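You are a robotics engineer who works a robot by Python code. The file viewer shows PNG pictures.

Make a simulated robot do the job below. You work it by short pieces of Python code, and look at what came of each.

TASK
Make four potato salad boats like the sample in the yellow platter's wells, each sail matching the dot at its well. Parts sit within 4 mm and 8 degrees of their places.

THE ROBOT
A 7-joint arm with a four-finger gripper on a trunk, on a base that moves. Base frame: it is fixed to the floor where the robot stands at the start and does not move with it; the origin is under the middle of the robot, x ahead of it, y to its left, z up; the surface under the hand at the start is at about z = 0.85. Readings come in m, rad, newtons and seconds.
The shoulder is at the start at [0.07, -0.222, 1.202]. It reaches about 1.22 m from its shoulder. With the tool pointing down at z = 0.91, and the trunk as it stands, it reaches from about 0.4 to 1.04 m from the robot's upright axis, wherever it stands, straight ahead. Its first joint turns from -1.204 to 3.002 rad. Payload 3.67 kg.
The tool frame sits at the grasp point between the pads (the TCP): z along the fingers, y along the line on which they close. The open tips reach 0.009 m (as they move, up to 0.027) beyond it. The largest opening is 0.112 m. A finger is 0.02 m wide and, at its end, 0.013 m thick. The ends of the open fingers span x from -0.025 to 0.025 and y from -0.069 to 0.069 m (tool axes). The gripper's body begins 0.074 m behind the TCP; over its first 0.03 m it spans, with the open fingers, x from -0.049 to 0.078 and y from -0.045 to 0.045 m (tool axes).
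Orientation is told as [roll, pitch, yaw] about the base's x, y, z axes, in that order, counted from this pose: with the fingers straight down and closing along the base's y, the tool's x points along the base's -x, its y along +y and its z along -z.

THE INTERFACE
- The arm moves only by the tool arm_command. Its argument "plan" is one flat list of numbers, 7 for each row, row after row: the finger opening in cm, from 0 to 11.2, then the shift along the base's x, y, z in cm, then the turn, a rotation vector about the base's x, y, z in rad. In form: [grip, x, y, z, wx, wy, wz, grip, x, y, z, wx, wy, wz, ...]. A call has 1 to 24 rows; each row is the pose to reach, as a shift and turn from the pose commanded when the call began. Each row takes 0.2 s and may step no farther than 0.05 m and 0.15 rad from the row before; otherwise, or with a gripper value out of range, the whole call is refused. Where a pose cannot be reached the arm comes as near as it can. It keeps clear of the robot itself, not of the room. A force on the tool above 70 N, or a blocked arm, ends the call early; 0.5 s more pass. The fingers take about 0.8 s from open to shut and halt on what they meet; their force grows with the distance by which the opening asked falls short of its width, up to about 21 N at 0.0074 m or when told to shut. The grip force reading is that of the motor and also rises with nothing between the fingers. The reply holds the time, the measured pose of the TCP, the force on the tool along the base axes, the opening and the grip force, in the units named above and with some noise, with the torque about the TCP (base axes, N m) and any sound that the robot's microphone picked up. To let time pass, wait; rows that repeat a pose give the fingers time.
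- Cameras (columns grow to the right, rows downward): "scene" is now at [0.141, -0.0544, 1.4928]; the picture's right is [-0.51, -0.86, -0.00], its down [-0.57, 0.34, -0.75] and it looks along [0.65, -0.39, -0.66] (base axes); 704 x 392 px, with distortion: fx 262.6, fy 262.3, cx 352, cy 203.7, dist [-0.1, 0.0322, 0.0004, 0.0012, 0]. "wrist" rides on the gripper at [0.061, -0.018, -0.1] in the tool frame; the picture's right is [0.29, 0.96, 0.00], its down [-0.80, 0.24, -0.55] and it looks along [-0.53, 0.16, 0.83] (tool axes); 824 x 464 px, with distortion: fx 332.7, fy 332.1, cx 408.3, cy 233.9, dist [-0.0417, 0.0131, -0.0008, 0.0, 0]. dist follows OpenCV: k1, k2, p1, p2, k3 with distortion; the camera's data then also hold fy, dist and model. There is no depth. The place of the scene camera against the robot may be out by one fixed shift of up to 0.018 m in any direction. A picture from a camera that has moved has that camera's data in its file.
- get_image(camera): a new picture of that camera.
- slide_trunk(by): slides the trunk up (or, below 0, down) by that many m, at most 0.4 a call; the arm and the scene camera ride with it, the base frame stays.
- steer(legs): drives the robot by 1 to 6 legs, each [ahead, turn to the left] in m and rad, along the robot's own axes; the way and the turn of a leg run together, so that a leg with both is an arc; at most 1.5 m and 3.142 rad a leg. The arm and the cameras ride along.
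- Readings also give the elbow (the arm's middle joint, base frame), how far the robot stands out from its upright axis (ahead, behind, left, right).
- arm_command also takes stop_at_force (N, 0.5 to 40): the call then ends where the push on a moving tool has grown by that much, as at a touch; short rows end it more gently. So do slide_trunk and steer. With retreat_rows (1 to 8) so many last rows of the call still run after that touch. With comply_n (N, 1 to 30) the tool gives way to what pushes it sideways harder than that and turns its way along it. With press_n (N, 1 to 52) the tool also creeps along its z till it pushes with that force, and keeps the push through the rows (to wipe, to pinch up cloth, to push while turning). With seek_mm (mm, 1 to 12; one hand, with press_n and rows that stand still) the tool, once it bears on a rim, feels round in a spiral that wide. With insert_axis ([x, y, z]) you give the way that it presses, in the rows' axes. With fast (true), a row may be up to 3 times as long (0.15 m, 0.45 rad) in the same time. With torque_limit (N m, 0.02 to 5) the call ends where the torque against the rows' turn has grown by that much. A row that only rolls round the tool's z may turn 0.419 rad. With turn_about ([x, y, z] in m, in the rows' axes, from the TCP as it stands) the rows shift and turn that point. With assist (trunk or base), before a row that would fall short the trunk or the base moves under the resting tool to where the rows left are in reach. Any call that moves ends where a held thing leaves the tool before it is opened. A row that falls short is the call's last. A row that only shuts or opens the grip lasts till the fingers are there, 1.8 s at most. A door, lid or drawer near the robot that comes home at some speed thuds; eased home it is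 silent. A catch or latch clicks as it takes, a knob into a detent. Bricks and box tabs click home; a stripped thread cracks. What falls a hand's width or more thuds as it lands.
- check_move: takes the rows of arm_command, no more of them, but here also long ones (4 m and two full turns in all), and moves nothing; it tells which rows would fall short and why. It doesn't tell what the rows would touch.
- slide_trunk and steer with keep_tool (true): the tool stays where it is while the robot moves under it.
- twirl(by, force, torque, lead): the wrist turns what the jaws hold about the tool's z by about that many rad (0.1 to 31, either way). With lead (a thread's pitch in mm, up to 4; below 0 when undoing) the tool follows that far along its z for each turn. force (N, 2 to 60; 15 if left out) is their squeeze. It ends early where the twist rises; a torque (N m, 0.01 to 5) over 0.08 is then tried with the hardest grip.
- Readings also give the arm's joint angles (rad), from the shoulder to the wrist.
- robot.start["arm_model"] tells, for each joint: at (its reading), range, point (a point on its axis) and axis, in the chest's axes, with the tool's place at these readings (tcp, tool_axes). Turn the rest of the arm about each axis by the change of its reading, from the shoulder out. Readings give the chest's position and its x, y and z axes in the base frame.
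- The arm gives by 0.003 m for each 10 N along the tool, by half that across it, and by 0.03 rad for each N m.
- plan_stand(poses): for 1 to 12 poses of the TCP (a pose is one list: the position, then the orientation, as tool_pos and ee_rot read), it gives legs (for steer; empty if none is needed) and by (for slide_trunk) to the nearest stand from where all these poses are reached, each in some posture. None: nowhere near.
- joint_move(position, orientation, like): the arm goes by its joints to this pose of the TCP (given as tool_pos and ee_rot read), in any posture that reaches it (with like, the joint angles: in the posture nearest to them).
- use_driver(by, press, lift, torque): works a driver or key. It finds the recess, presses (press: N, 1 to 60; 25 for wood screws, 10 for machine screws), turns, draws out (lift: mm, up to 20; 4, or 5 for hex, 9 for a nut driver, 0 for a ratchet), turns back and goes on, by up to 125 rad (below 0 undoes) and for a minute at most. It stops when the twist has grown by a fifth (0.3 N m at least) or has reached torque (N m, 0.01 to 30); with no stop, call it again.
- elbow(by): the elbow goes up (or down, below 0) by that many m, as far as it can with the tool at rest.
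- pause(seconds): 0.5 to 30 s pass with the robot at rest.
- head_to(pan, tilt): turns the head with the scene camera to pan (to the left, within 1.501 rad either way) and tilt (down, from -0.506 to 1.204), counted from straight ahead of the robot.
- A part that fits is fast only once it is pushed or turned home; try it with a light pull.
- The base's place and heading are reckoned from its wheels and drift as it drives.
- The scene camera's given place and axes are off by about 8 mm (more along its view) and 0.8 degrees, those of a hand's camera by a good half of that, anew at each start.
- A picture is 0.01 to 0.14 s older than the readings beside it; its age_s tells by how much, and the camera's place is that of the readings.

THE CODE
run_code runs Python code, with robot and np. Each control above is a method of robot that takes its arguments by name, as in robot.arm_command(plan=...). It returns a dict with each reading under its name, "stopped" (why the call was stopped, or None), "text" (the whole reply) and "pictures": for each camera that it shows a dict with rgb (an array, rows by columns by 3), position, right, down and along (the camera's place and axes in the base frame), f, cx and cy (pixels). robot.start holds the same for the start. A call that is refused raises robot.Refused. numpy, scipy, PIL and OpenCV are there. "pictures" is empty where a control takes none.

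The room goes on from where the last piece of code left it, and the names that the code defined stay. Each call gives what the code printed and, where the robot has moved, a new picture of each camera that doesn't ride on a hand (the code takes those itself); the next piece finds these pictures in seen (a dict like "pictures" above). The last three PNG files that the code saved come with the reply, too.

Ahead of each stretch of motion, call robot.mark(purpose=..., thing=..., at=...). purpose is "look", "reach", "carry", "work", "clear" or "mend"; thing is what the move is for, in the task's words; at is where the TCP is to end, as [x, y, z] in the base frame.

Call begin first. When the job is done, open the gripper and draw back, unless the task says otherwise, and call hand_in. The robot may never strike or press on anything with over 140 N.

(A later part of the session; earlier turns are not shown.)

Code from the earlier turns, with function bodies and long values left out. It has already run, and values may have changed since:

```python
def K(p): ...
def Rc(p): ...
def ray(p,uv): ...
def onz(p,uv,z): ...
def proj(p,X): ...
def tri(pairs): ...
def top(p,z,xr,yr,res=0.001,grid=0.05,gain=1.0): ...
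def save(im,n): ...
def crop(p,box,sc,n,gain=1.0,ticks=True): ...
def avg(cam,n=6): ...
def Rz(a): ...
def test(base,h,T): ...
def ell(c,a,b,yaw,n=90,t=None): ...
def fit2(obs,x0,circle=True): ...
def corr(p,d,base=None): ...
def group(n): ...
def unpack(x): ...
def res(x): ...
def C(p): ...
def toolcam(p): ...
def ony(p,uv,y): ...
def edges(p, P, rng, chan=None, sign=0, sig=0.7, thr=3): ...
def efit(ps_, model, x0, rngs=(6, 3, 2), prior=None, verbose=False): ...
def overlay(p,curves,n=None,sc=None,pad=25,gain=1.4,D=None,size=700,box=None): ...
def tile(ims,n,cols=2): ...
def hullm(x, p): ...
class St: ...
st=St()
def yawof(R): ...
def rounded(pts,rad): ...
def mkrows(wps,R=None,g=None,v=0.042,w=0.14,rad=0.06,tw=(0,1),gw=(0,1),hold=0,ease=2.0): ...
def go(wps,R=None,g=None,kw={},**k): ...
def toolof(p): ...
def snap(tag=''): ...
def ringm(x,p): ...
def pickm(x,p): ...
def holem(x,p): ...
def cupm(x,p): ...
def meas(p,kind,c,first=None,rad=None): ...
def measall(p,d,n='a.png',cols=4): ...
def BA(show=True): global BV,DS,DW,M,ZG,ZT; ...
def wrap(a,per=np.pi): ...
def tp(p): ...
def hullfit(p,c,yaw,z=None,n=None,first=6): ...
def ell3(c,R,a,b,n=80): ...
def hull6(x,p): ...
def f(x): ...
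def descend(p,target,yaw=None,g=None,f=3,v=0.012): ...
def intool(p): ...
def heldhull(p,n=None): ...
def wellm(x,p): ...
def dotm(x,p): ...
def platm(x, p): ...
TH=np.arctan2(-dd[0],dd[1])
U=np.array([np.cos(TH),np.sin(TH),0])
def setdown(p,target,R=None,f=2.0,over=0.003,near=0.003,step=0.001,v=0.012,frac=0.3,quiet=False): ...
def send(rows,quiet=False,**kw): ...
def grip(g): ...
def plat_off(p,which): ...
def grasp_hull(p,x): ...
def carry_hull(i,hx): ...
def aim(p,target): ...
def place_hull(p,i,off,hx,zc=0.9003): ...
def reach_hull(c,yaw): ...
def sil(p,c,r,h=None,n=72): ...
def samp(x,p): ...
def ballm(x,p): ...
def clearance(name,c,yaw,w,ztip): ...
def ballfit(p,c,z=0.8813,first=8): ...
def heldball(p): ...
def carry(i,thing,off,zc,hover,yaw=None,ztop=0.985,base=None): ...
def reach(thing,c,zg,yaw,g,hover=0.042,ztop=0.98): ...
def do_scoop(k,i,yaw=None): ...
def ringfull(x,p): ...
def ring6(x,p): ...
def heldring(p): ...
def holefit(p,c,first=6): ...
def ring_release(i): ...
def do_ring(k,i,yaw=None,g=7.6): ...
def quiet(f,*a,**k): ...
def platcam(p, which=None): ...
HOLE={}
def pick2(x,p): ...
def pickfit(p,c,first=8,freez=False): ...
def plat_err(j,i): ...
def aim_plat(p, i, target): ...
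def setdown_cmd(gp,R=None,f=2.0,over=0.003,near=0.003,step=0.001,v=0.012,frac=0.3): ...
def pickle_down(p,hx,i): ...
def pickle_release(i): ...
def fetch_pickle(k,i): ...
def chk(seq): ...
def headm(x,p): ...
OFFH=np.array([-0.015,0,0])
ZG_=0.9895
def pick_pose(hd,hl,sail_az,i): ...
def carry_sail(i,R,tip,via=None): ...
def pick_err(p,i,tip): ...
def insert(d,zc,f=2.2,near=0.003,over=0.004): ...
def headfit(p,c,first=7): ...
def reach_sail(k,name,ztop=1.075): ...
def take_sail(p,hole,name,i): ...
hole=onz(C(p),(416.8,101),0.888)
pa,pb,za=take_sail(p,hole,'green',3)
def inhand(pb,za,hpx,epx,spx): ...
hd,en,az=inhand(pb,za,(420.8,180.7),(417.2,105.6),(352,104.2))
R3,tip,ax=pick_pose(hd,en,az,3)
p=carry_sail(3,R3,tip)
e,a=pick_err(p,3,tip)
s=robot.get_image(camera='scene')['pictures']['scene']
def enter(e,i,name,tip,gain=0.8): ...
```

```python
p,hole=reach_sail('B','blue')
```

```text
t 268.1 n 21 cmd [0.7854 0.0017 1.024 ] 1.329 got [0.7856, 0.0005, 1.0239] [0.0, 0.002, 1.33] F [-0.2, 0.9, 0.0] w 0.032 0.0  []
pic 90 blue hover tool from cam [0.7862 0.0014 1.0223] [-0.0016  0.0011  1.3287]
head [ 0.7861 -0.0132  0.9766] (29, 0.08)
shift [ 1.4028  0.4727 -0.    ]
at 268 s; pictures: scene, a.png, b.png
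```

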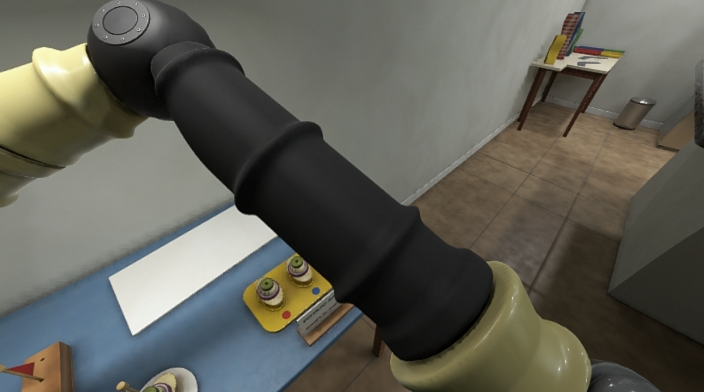

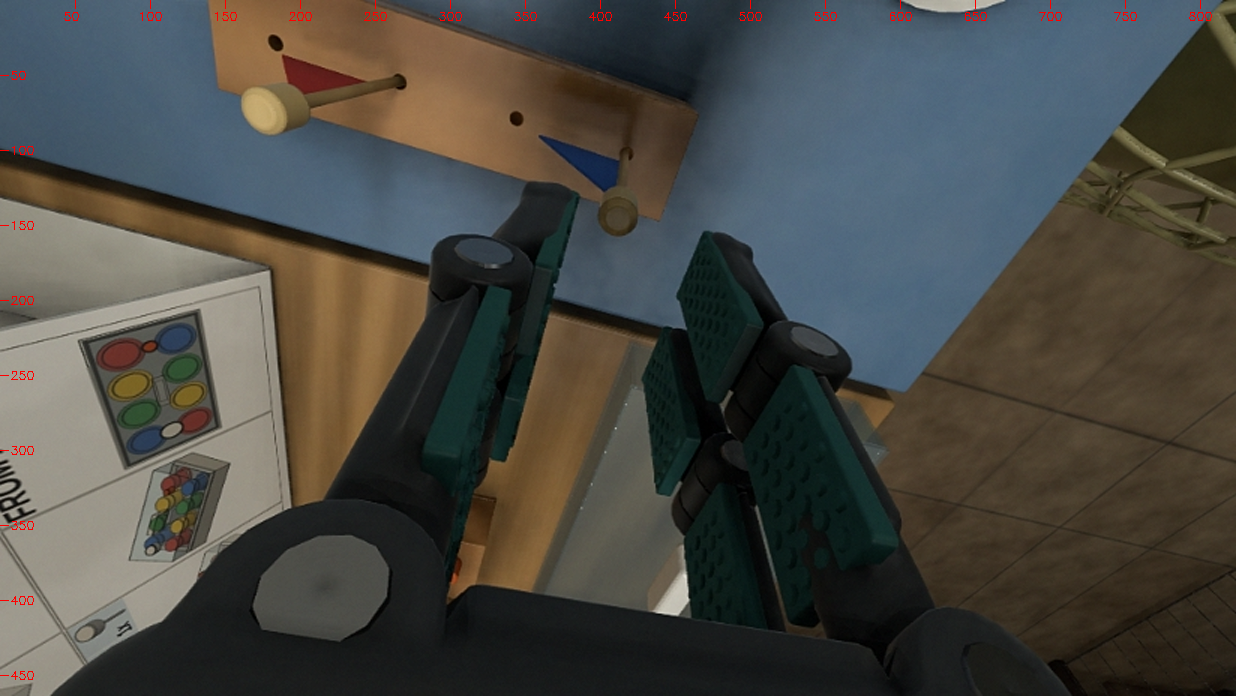

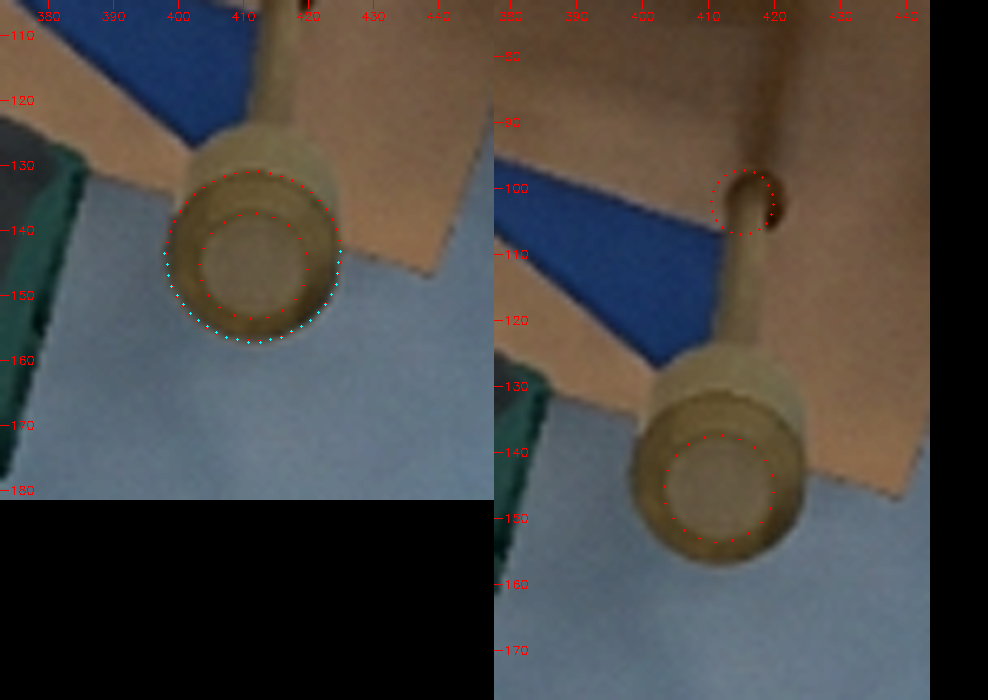

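```python
hole=onz(C(p),(417.1,102),0.888); pa,pb,za=take_sail(p,hole,'blue',2)
```

```text
t 269.8 n 4 cmd [0.7848 0.0022 0.9895] 1.329 got [0.7859, 0.0008, 0.9912] [0.002, 0.002, 1.33] F [-0.6, -0.5, 0.1] w 0.032 0.2  []
t 270.9 n 1 cmd [0.7848 0.0022 0.9895] 1.329 got [0.7861, 0.0005, 0.9912] [0.002, 0.002, 1.33] F [0.3, -0.3, 0.3] w 0.012 13.7  []
pic 91 blue held tool from cam [0.7861 0.0021 0.9893] [-0.0018  0.0026  1.3313]
t 273.2 n 5 cmd [0.7848 0.0022 1.0355] 1.329 got [0.7848, 0.0028, 1.0362] [0.0, 0.002, 1.332] F [0.7, 0.9, -0.6] w 0.012 13.5  []
pic 92 blue out tool from cam [0.7858 0.0022 1.0359] [-0.0002  0.0025  1.3306]
0.9905694411420168
at 273 s; pictures: scene, a.png
```

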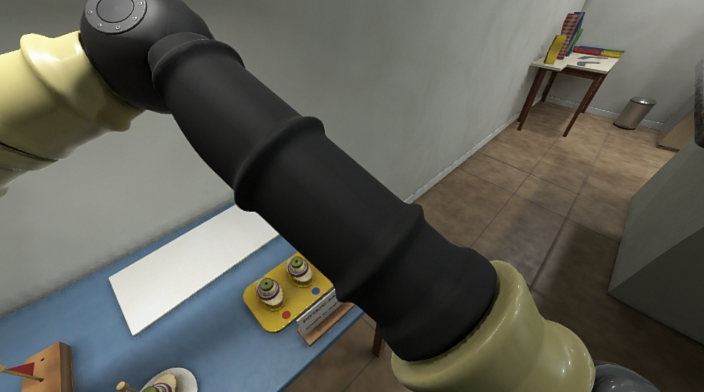

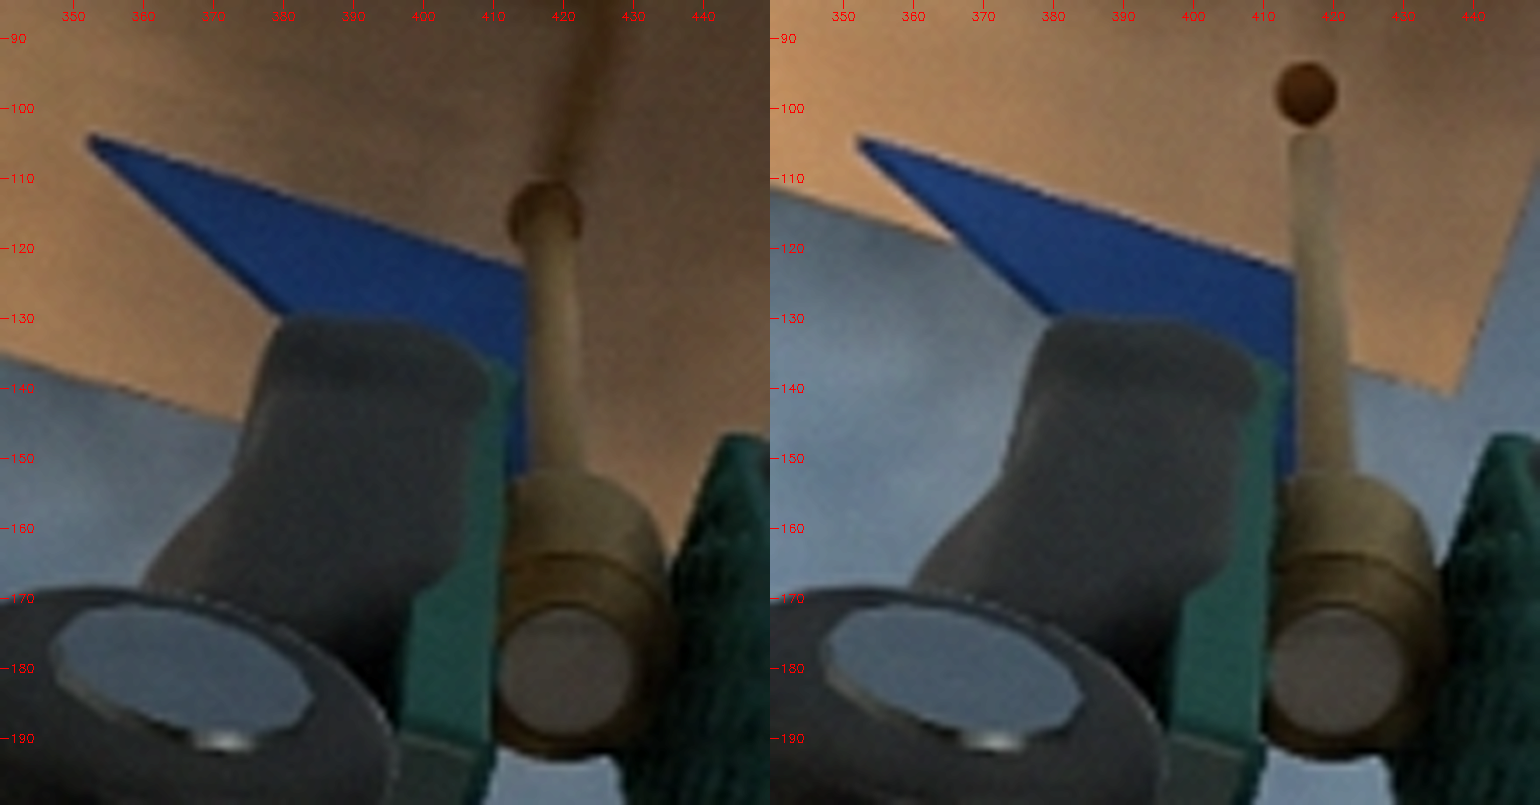

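```python
hd,en,az=inhand(pb,za-0.0004,(420.3,180.3),(416.7,106.0),(351.7,104.3))
R2,tip,ax=pick_pose(hd,en,az,2); print(tip,ax)
p=carry_sail(2,R2,tip); e,a=pick_err(p,2,tip); print(st.r['elbow'])
s=robot.get_image(camera='scene')['pictures']['scene']; tile([a,crop(s,(272,220,327,285),13,None,1.3)],'b.png')
```

```text
[-0.0133  0.0001 -0.0136] [-0.0134  0.0009 -0.1276] -89.96166120632368 0.03669233032851946
[-0.0134  0.0009 -0.1326] [ 0.001  -0.0069  1.    ]
t 277.5 n 19 cmd [ 0.5876 -0.5196  1.0679] 2.874 got [0.5869, -0.5224, 1.0691] [-0.006, -0.007, 2.878] F [0.5, -0.2, -0.2] w 0.012 13.8  []
pic 93 sail over 2 tool from cam [ 0.5875 -0.5218  1.0691] [-0.0054 -0.0065  2.8763]
pickle [ 0.6014 -0.5236  0.9243  0.0144] (71, 0.11) vs map [1.0109 0.5344] tip [ 0.5996 -0.5253  0.9365] goal-tip [1.3084 1.9234] tip px [416.6049 104.1905]
[0.2397, -0.8522, 1.3372]
at 277 s; pictures: scene, a.png, b.png
```

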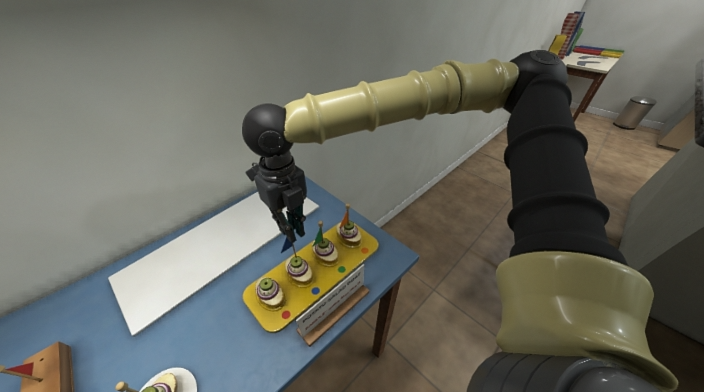

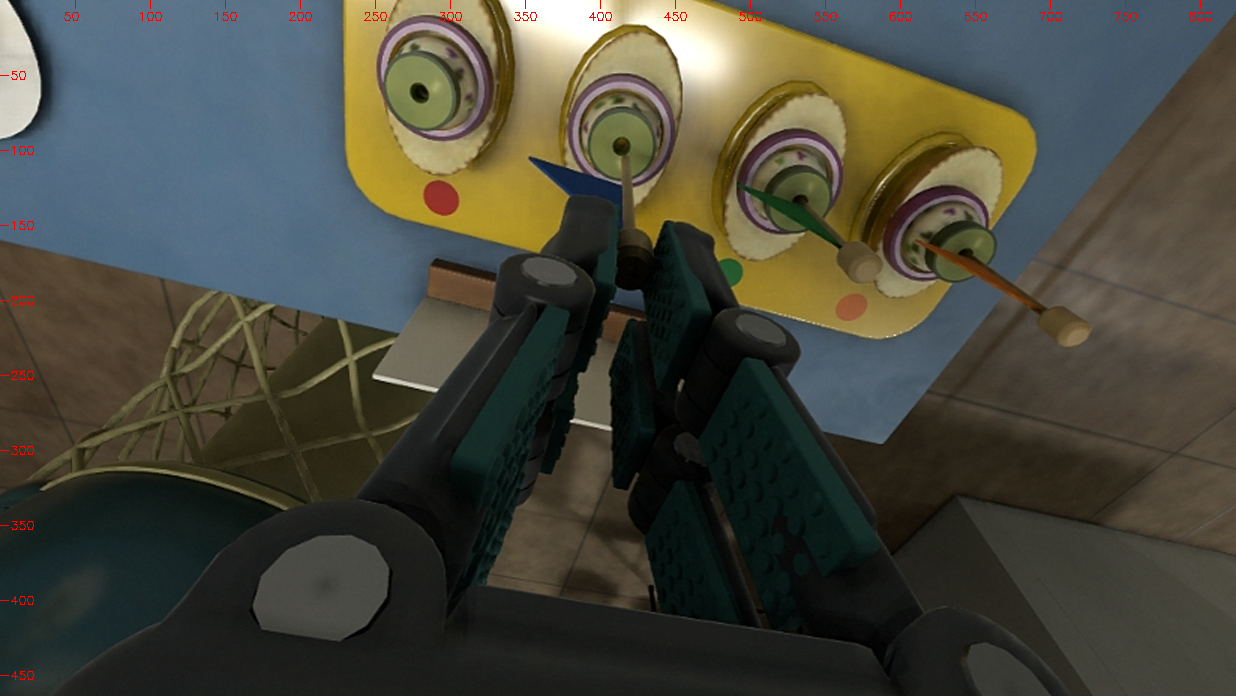

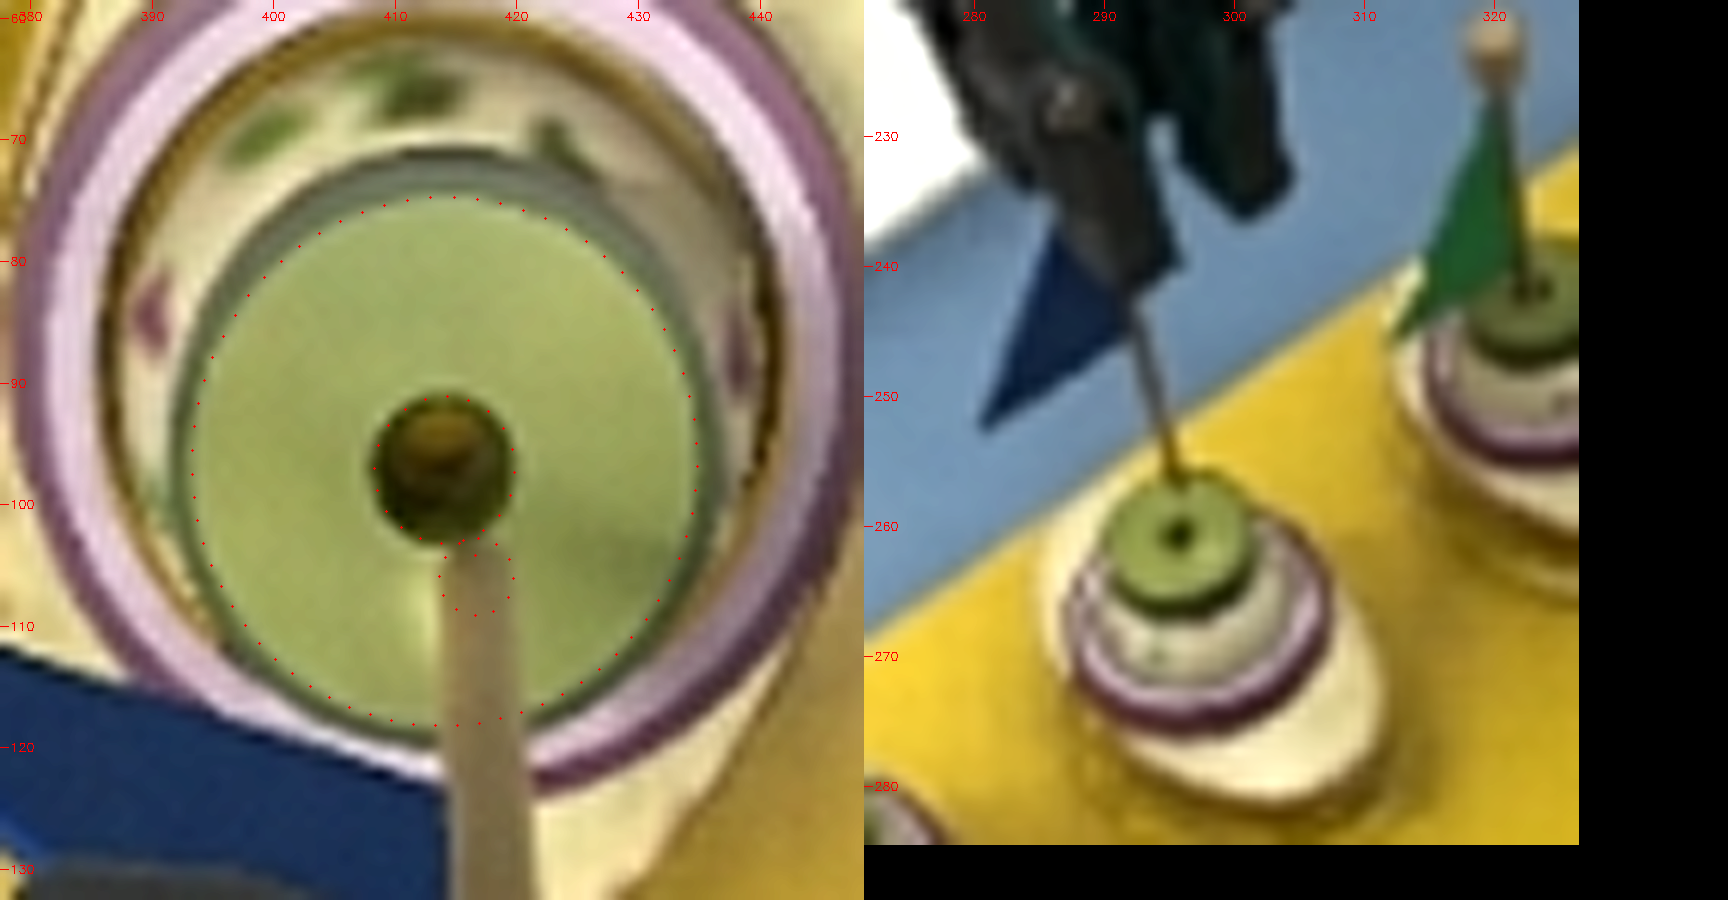

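```python
enter(e,2,'blue',tip)
```

```text
t 279.2 n 7 cmd [ 0.5887 -0.5181  1.0519] 2.874 got [0.5882, -0.5185, 1.0523] [-0.006, -0.007, 2.878] F [-0.1, 0.5, -0.3] w 0.012 13.8  []
pic 94 tip in tool from cam [ 0.5898 -0.519   1.0526] [-0.0042 -0.0046  2.8763]
pickle [ 0.602  -0.5235  0.9243  0.0144] (65, 0.12) vs map [1.6156 0.5812] tip [ 0.602  -0.5227  0.92  ] goal-tip [-0.5222 -0.6414] tip px [416.6427 104.2137]
t 282.7 n 17 cmd [ 0.5884 -0.5185  1.0165] 2.874 got [0.5889, -0.5197, 1.0165] [-0.012, -0.001, 2.877] F [0.1, -0.5, 1.1] w 0.012 13.8 STOP:stopped in row 15: the force on the tool changed by as much  []
pic 95 inserted tool from cam [ 0.589  -0.5199  1.0157] [-0.0114 -0.0017  2.8759]
t 283.7 n 1 cmd [ 0.5884 -0.5185  1.0165] 2.874 got [0.5892, -0.5194, 1.0162] [-0.012, -0.001, 2.877] F [0.0, 0.0, -0.3] w 0.0319 0.1  []
pic 96 blue released tool from cam [ 0.5893 -0.5196  1.0154] [-0.0115 -0.0021  2.8758]
at 284 s; pictures: scene, a.png, b.png
```

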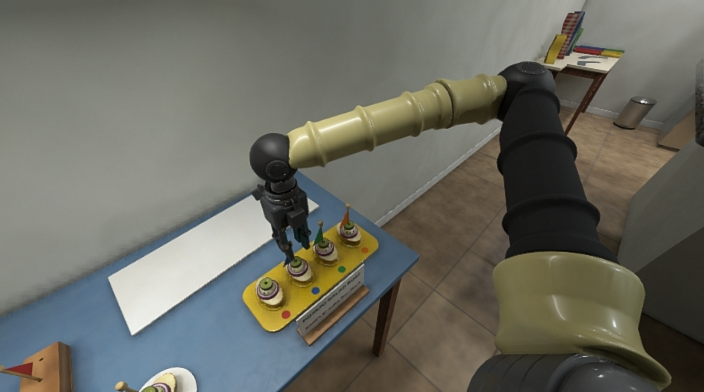

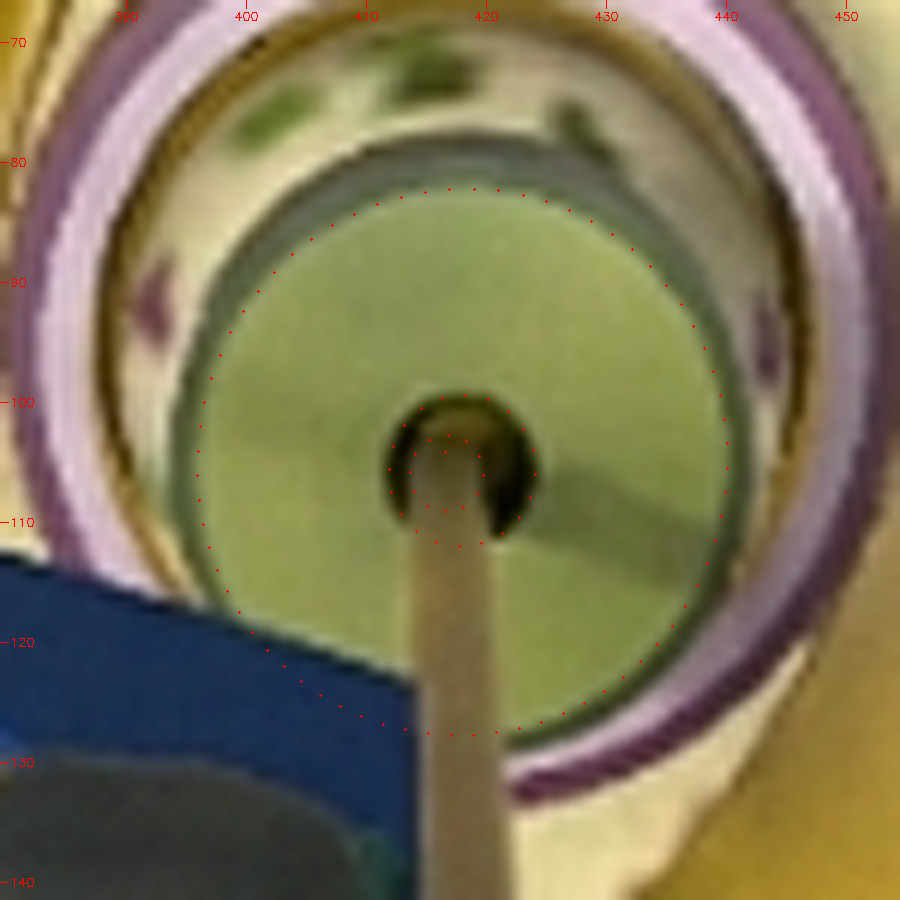

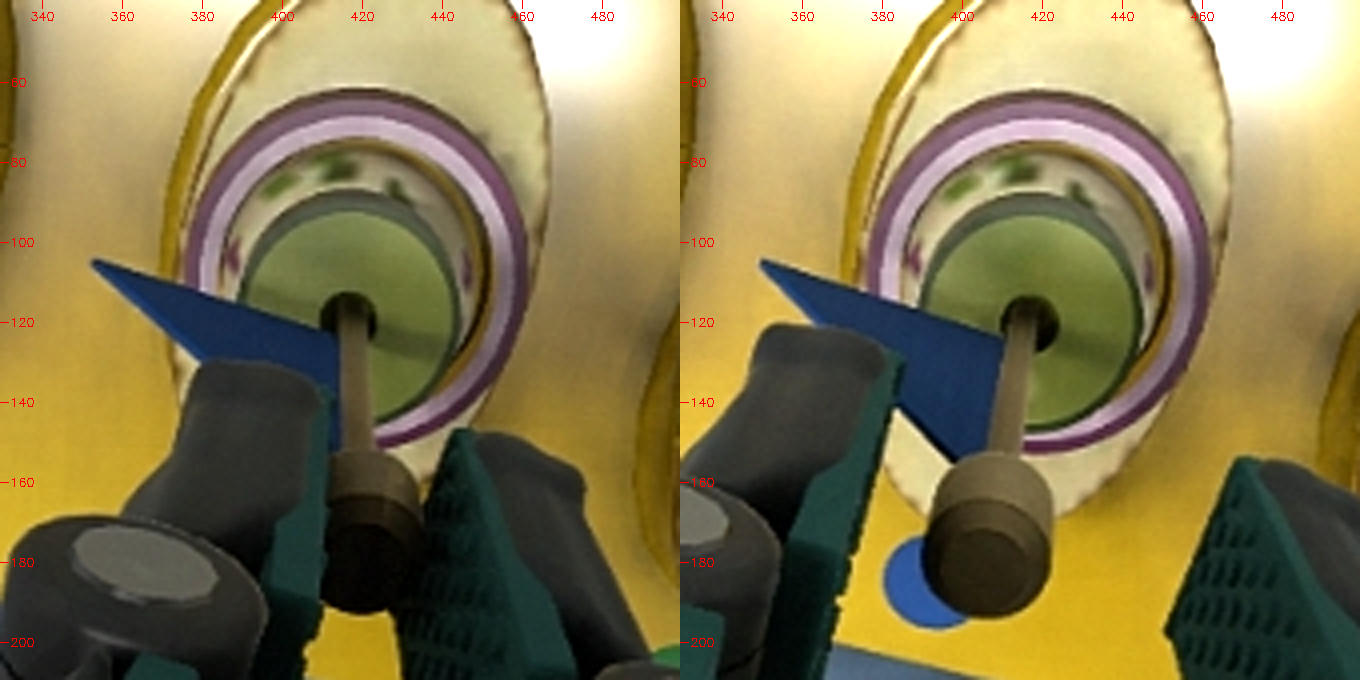

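```python
p,hole=reach_sail('R','red',ztop=1.08)
```

```text
t 288.0 n 19 cmd [ 0.8826 -0.0228  1.024 ] 1.329 got [0.881, -0.0223, 1.0255] [-0.001, 0.001, 1.332] F [0.7, -0.2, 0.7] w 0.0319 0.0  []
pic 97 red hover tool from cam [ 0.8839 -0.0218  1.0245] [-0.0013  0.0009  1.3309]
head [ 0.8845 -0.0367  0.9766] (29, 0.07)
shift [0.9805 1.2429 0.    ]
at 288 s; pictures: scene, a.png, b.png
```

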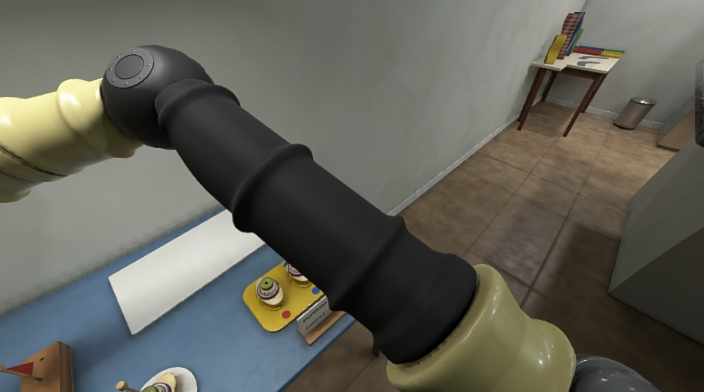

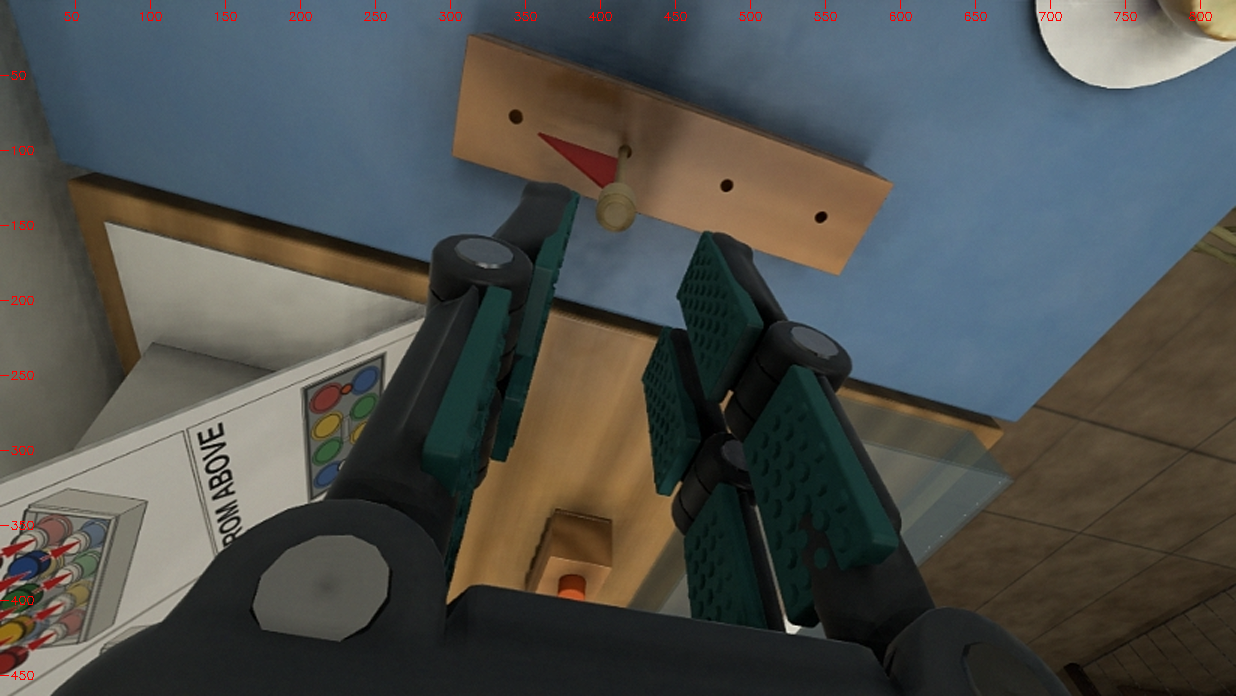

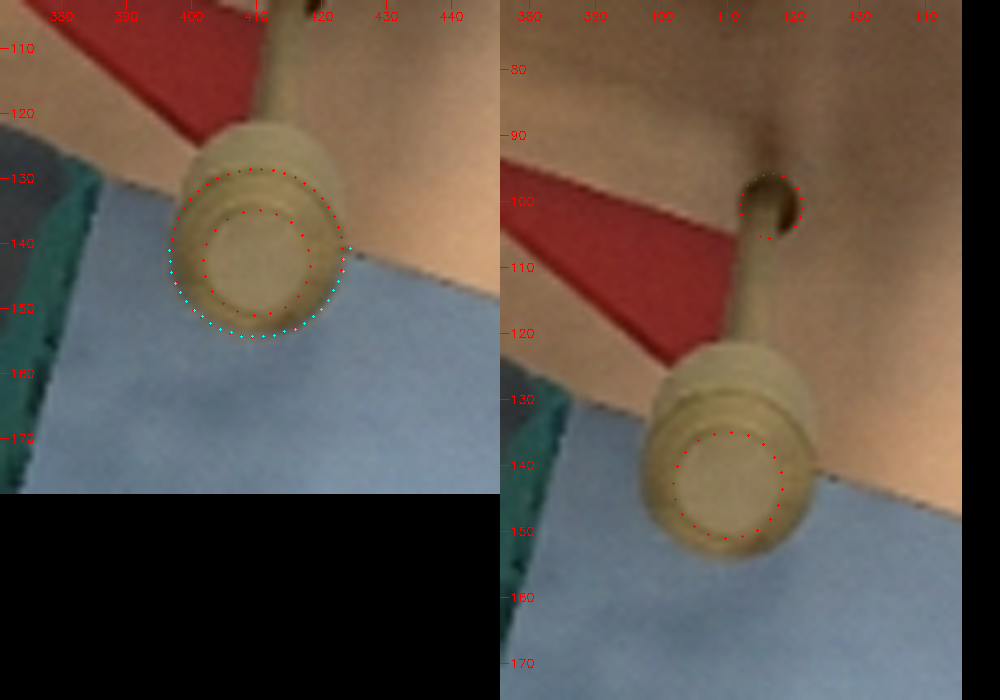

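```python
hole=onz(C(p),(416.3,100.7),0.888); pa,pb,za=take_sail(p,hole,'red',1)
```

```text
t 289.7 n 4 cmd [ 0.8824 -0.0225  0.9895] 1.329 got [0.8831, -0.0228, 0.9888] [-0.001, 0.001, 1.332] F [-0.9, 0.0, -0.2] w 0.0319 0.1  []
t 290.9 n 1 cmd [ 0.8824 -0.0225  0.9895] 1.329 got [0.8824, -0.023, 0.9905] [-0.001, 0.001, 1.332] F [0.2, -0.6, 0.5] w 0.0119 13.6  []
pic 98 red held tool from cam [ 0.884  -0.0229  0.9894] [-0.0018  0.002   1.33  ]
t 293.3 n 5 cmd [ 0.8824 -0.0225  1.0355] 1.329 got [0.8822, -0.025, 1.0355] [-0.001, 0.001, 1.332] F [0.1, -0.7, -0.3] w 0.0119 13.9  []
pic 99 red out tool from cam [ 0.8836 -0.0224  1.0359] [-0.0001  0.0014  1.3309]
0.989580896737357
at 293 s; pictures: scene, a.png
```

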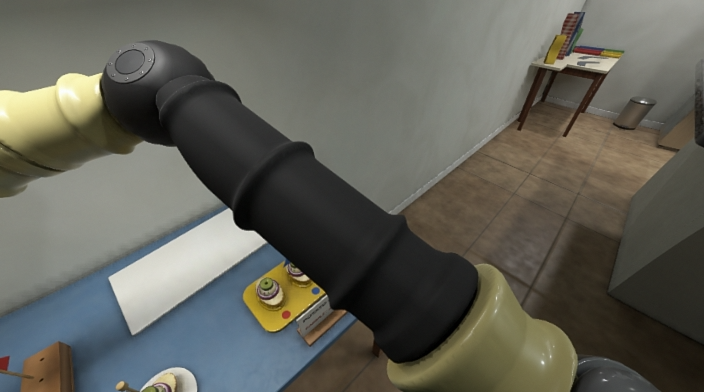

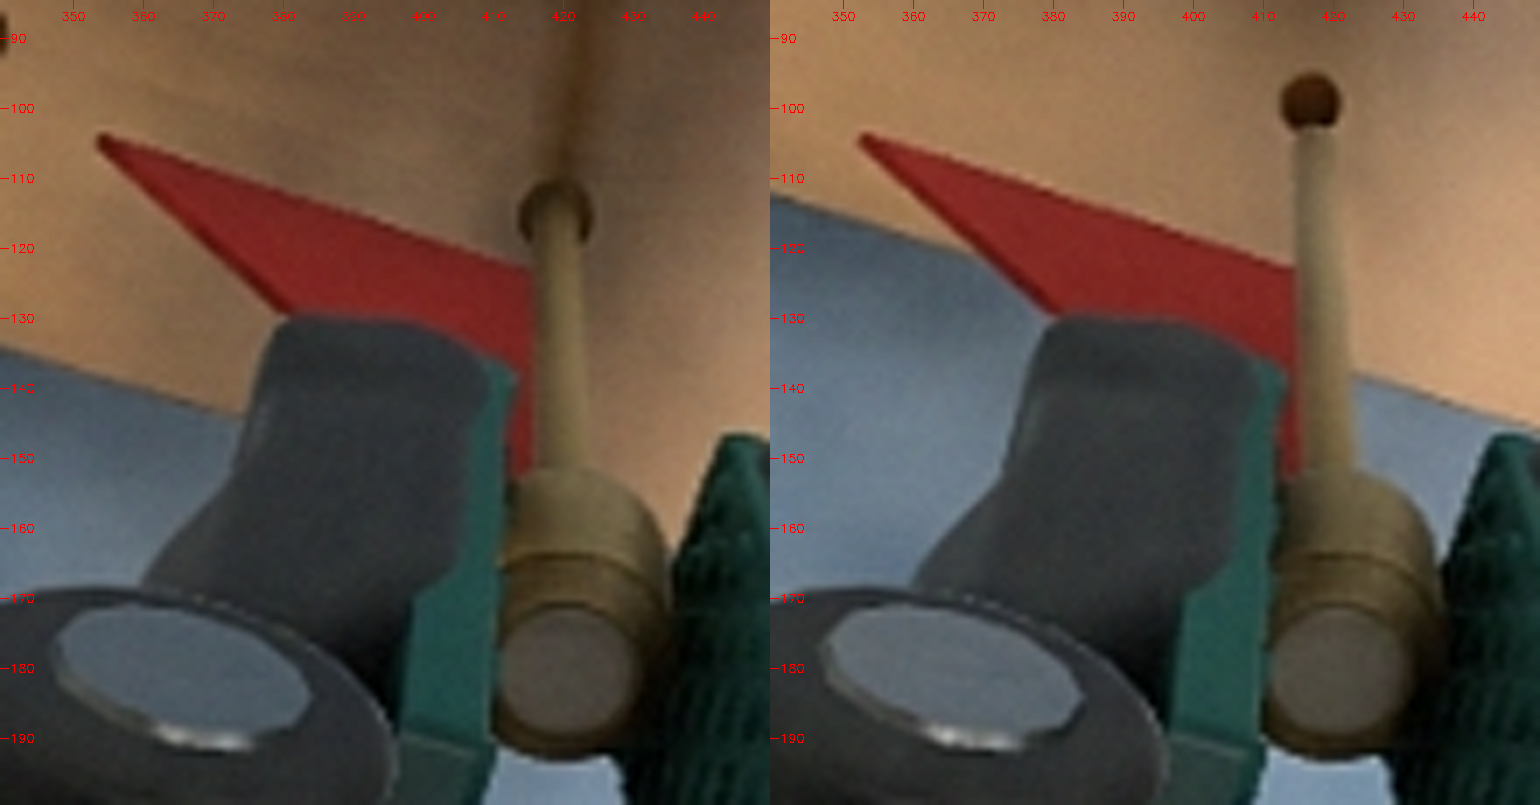

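```python
hd,en,az=inhand(pb,za,(420.6,180.2),(417.2,105.4),(352.2,103.9))
R1,tip,ax=pick_pose(hd,en,az,1); print(tip,ax)
p=carry_sail(1,R1,tip); e,a=pick_err(p,1,tip); print(st.r['elbow'])
s=robot.get_image(camera='scene')['pictures']['scene']; tile([a,crop(s,(240,240,295,305),13,None,1.3)],'b.png')
```

```text
[-0.0136  0.0001 -0.013 ] [-0.014   0.0011 -0.127 ] -89.8749902895065 0.036513564378718916
[-0.014   0.0011 -0.132 ] [ 0.0033 -0.0082  1.    ]
t 297.3 n 18 cmd [ 0.6084 -0.43    1.0673] 2.867 got [0.6091, -0.4315, 1.0672] [-0.007, -0.009, 2.867] F [-0.5, 1.0, 0.7] w 0.0119 13.3  []
pic 100 sail over 1 tool from cam [ 0.6102 -0.4297  1.0684] [-0.0082 -0.0074  2.8642]
pickle [ 0.622  -0.4319  0.9243  0.0145] (71, 0.09) vs map [1.324  2.7057] tip [ 0.6227 -0.4333  0.9363] goal-tip [-0.4616  1.5983] tip px [417.0944 103.6115]
[0.3295, -0.8179, 1.3508]
at 297 s; pictures: scene, a.png, b.png
```

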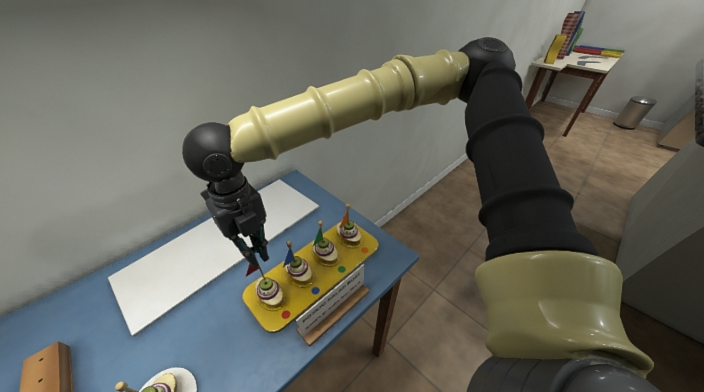

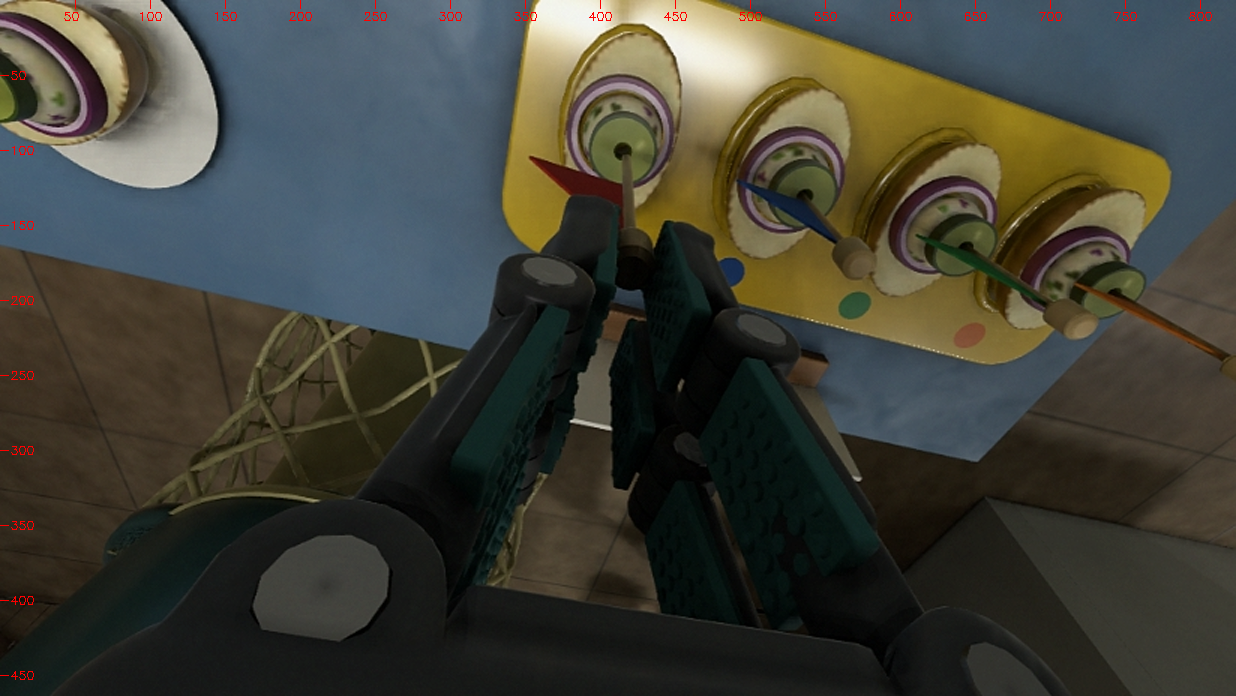

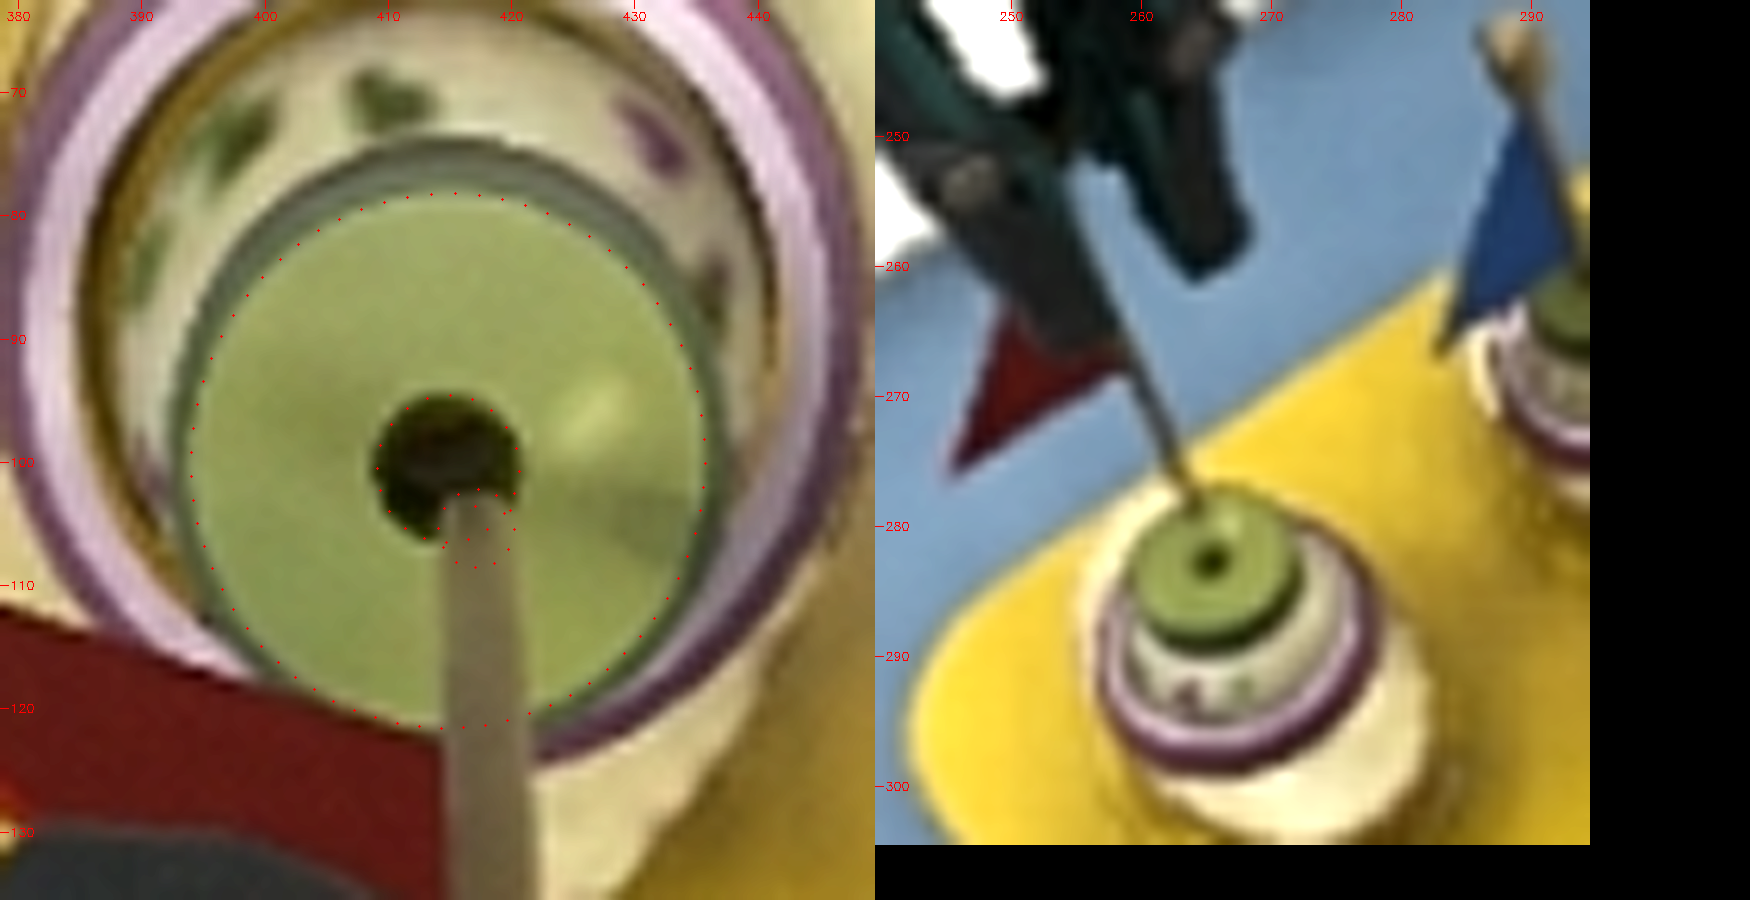

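```python
enter(e,1,'red',tip,gain=0.75)
```

```text
t 299.0 n 7 cmd [ 0.6081 -0.4288  1.0513] 2.867 got [0.6078, -0.4297, 1.0505] [-0.007, -0.009, 2.867] F [-0.9, -0.3, 0.1] w 0.0119 13.3  []
pic 101 tip in tool from cam [ 0.6082 -0.4289  1.0517] [-0.0055 -0.0093  2.8649]
pickle [ 0.6206 -0.4328  0.9243  0.0145] (63, 0.12) vs map [-0.0402  1.7817] tip [ 0.6203 -0.4327  0.9196] goal-tip [0.5559 0.104 ] tip px [417.1164 103.6202]
t 302.6 n 17 cmd [ 0.6084 -0.4287  1.0165] 2.867 got [0.6088, -0.429, 1.0165] [-0.007, -0.007, 2.867] F [0.8, 0.3, 0.7] w 0.0119 13.9 STOP:stopped in row 16: the force on the tool changed by as much  []
pic 102 inserted tool from cam [ 0.6099 -0.4282  1.0166] [-0.0069 -0.0066  2.8651]
t 303.2 n 1 cmd [ 0.6084 -0.4287  1.0165] 2.867 got [0.6088, -0.4294, 1.0162] [-0.007, -0.007, 2.867] F [-0.3, 0.4, 0.2] w 0.032 0.2  []
pic 103 red released tool from cam [ 0.6099 -0.4286  1.0163] [-0.0072 -0.0066  2.8651]
at 303 s; pictures: scene, a.png, b.png
```

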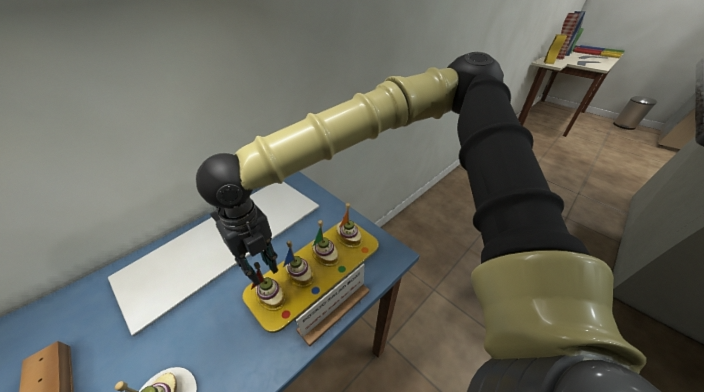

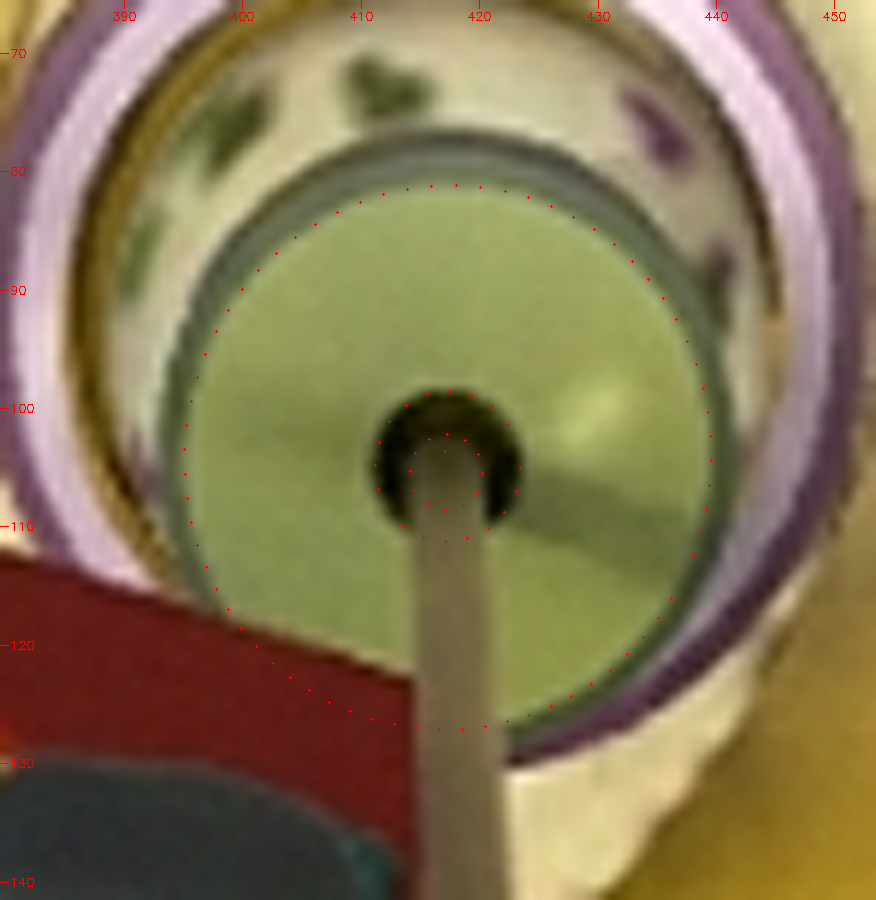

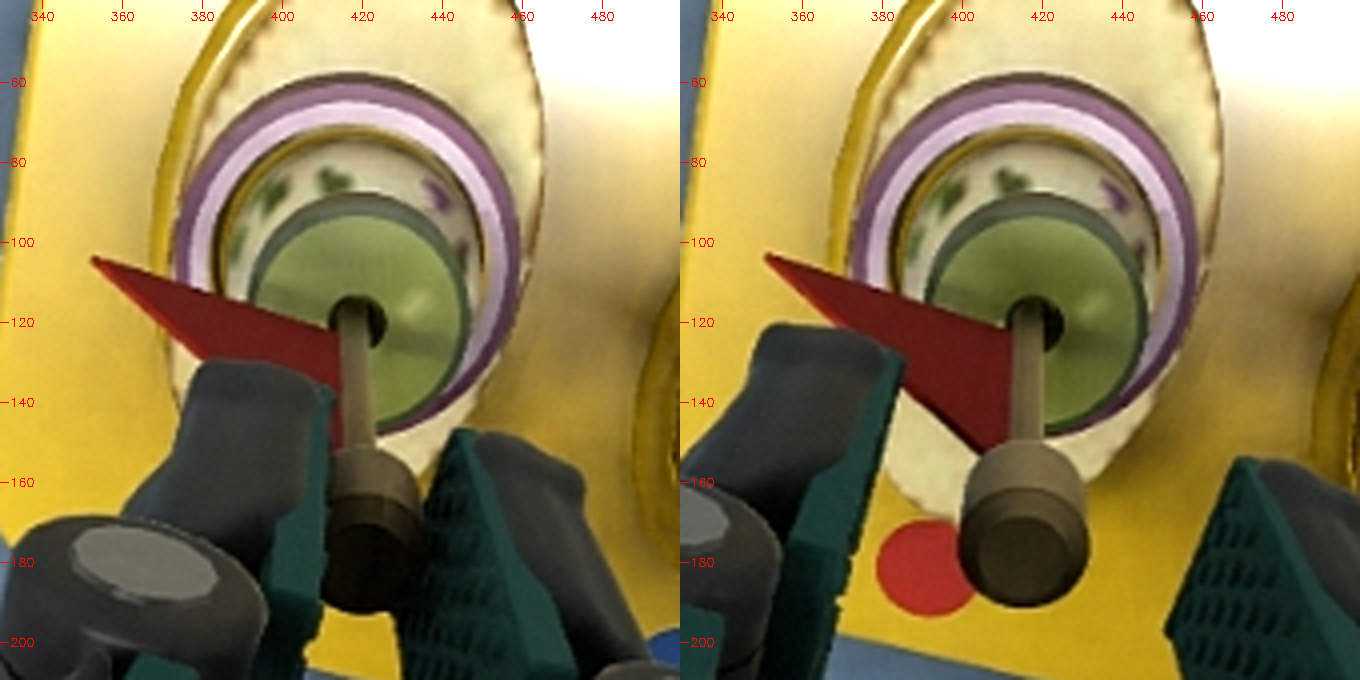

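```python
fin=np.array([0.575,-0.55,1.16])
robot.mark(purpose='clear',thing='potato salad boats',at=list(fin))
go([[st.p[0],st.p[1],1.12],fin],TH+np.pi,11.2,rad=0.05,gw=(0.25,0.9),tw=(0.3,1),v=0.03,ease=3)
p=snap('final'); crop(p,(0,0,824,464),1.8,'a.png',1.4); crop(p,(220,0,640,200),3.8,'b.png',1.4)
s=avg('scene'); crop(s,(235,190,390,340),8,'c.png',1.2);
```

```text
t 305.9 n 11 cmd [ 0.575 -0.55   1.16 ] 2.899 got [0.5756, -0.551, 1.1606] [-0.002, 0.003, 2.897] F [0.3, -0.2, -0.4] w 0.1116 0.1  []
pic 104 final tool from cam [ 0.5767 -0.5493  1.1599] [-0.0019  0.0031  2.8949]
at 306 s; pictures: scene, a.png, b.png, c.png
```

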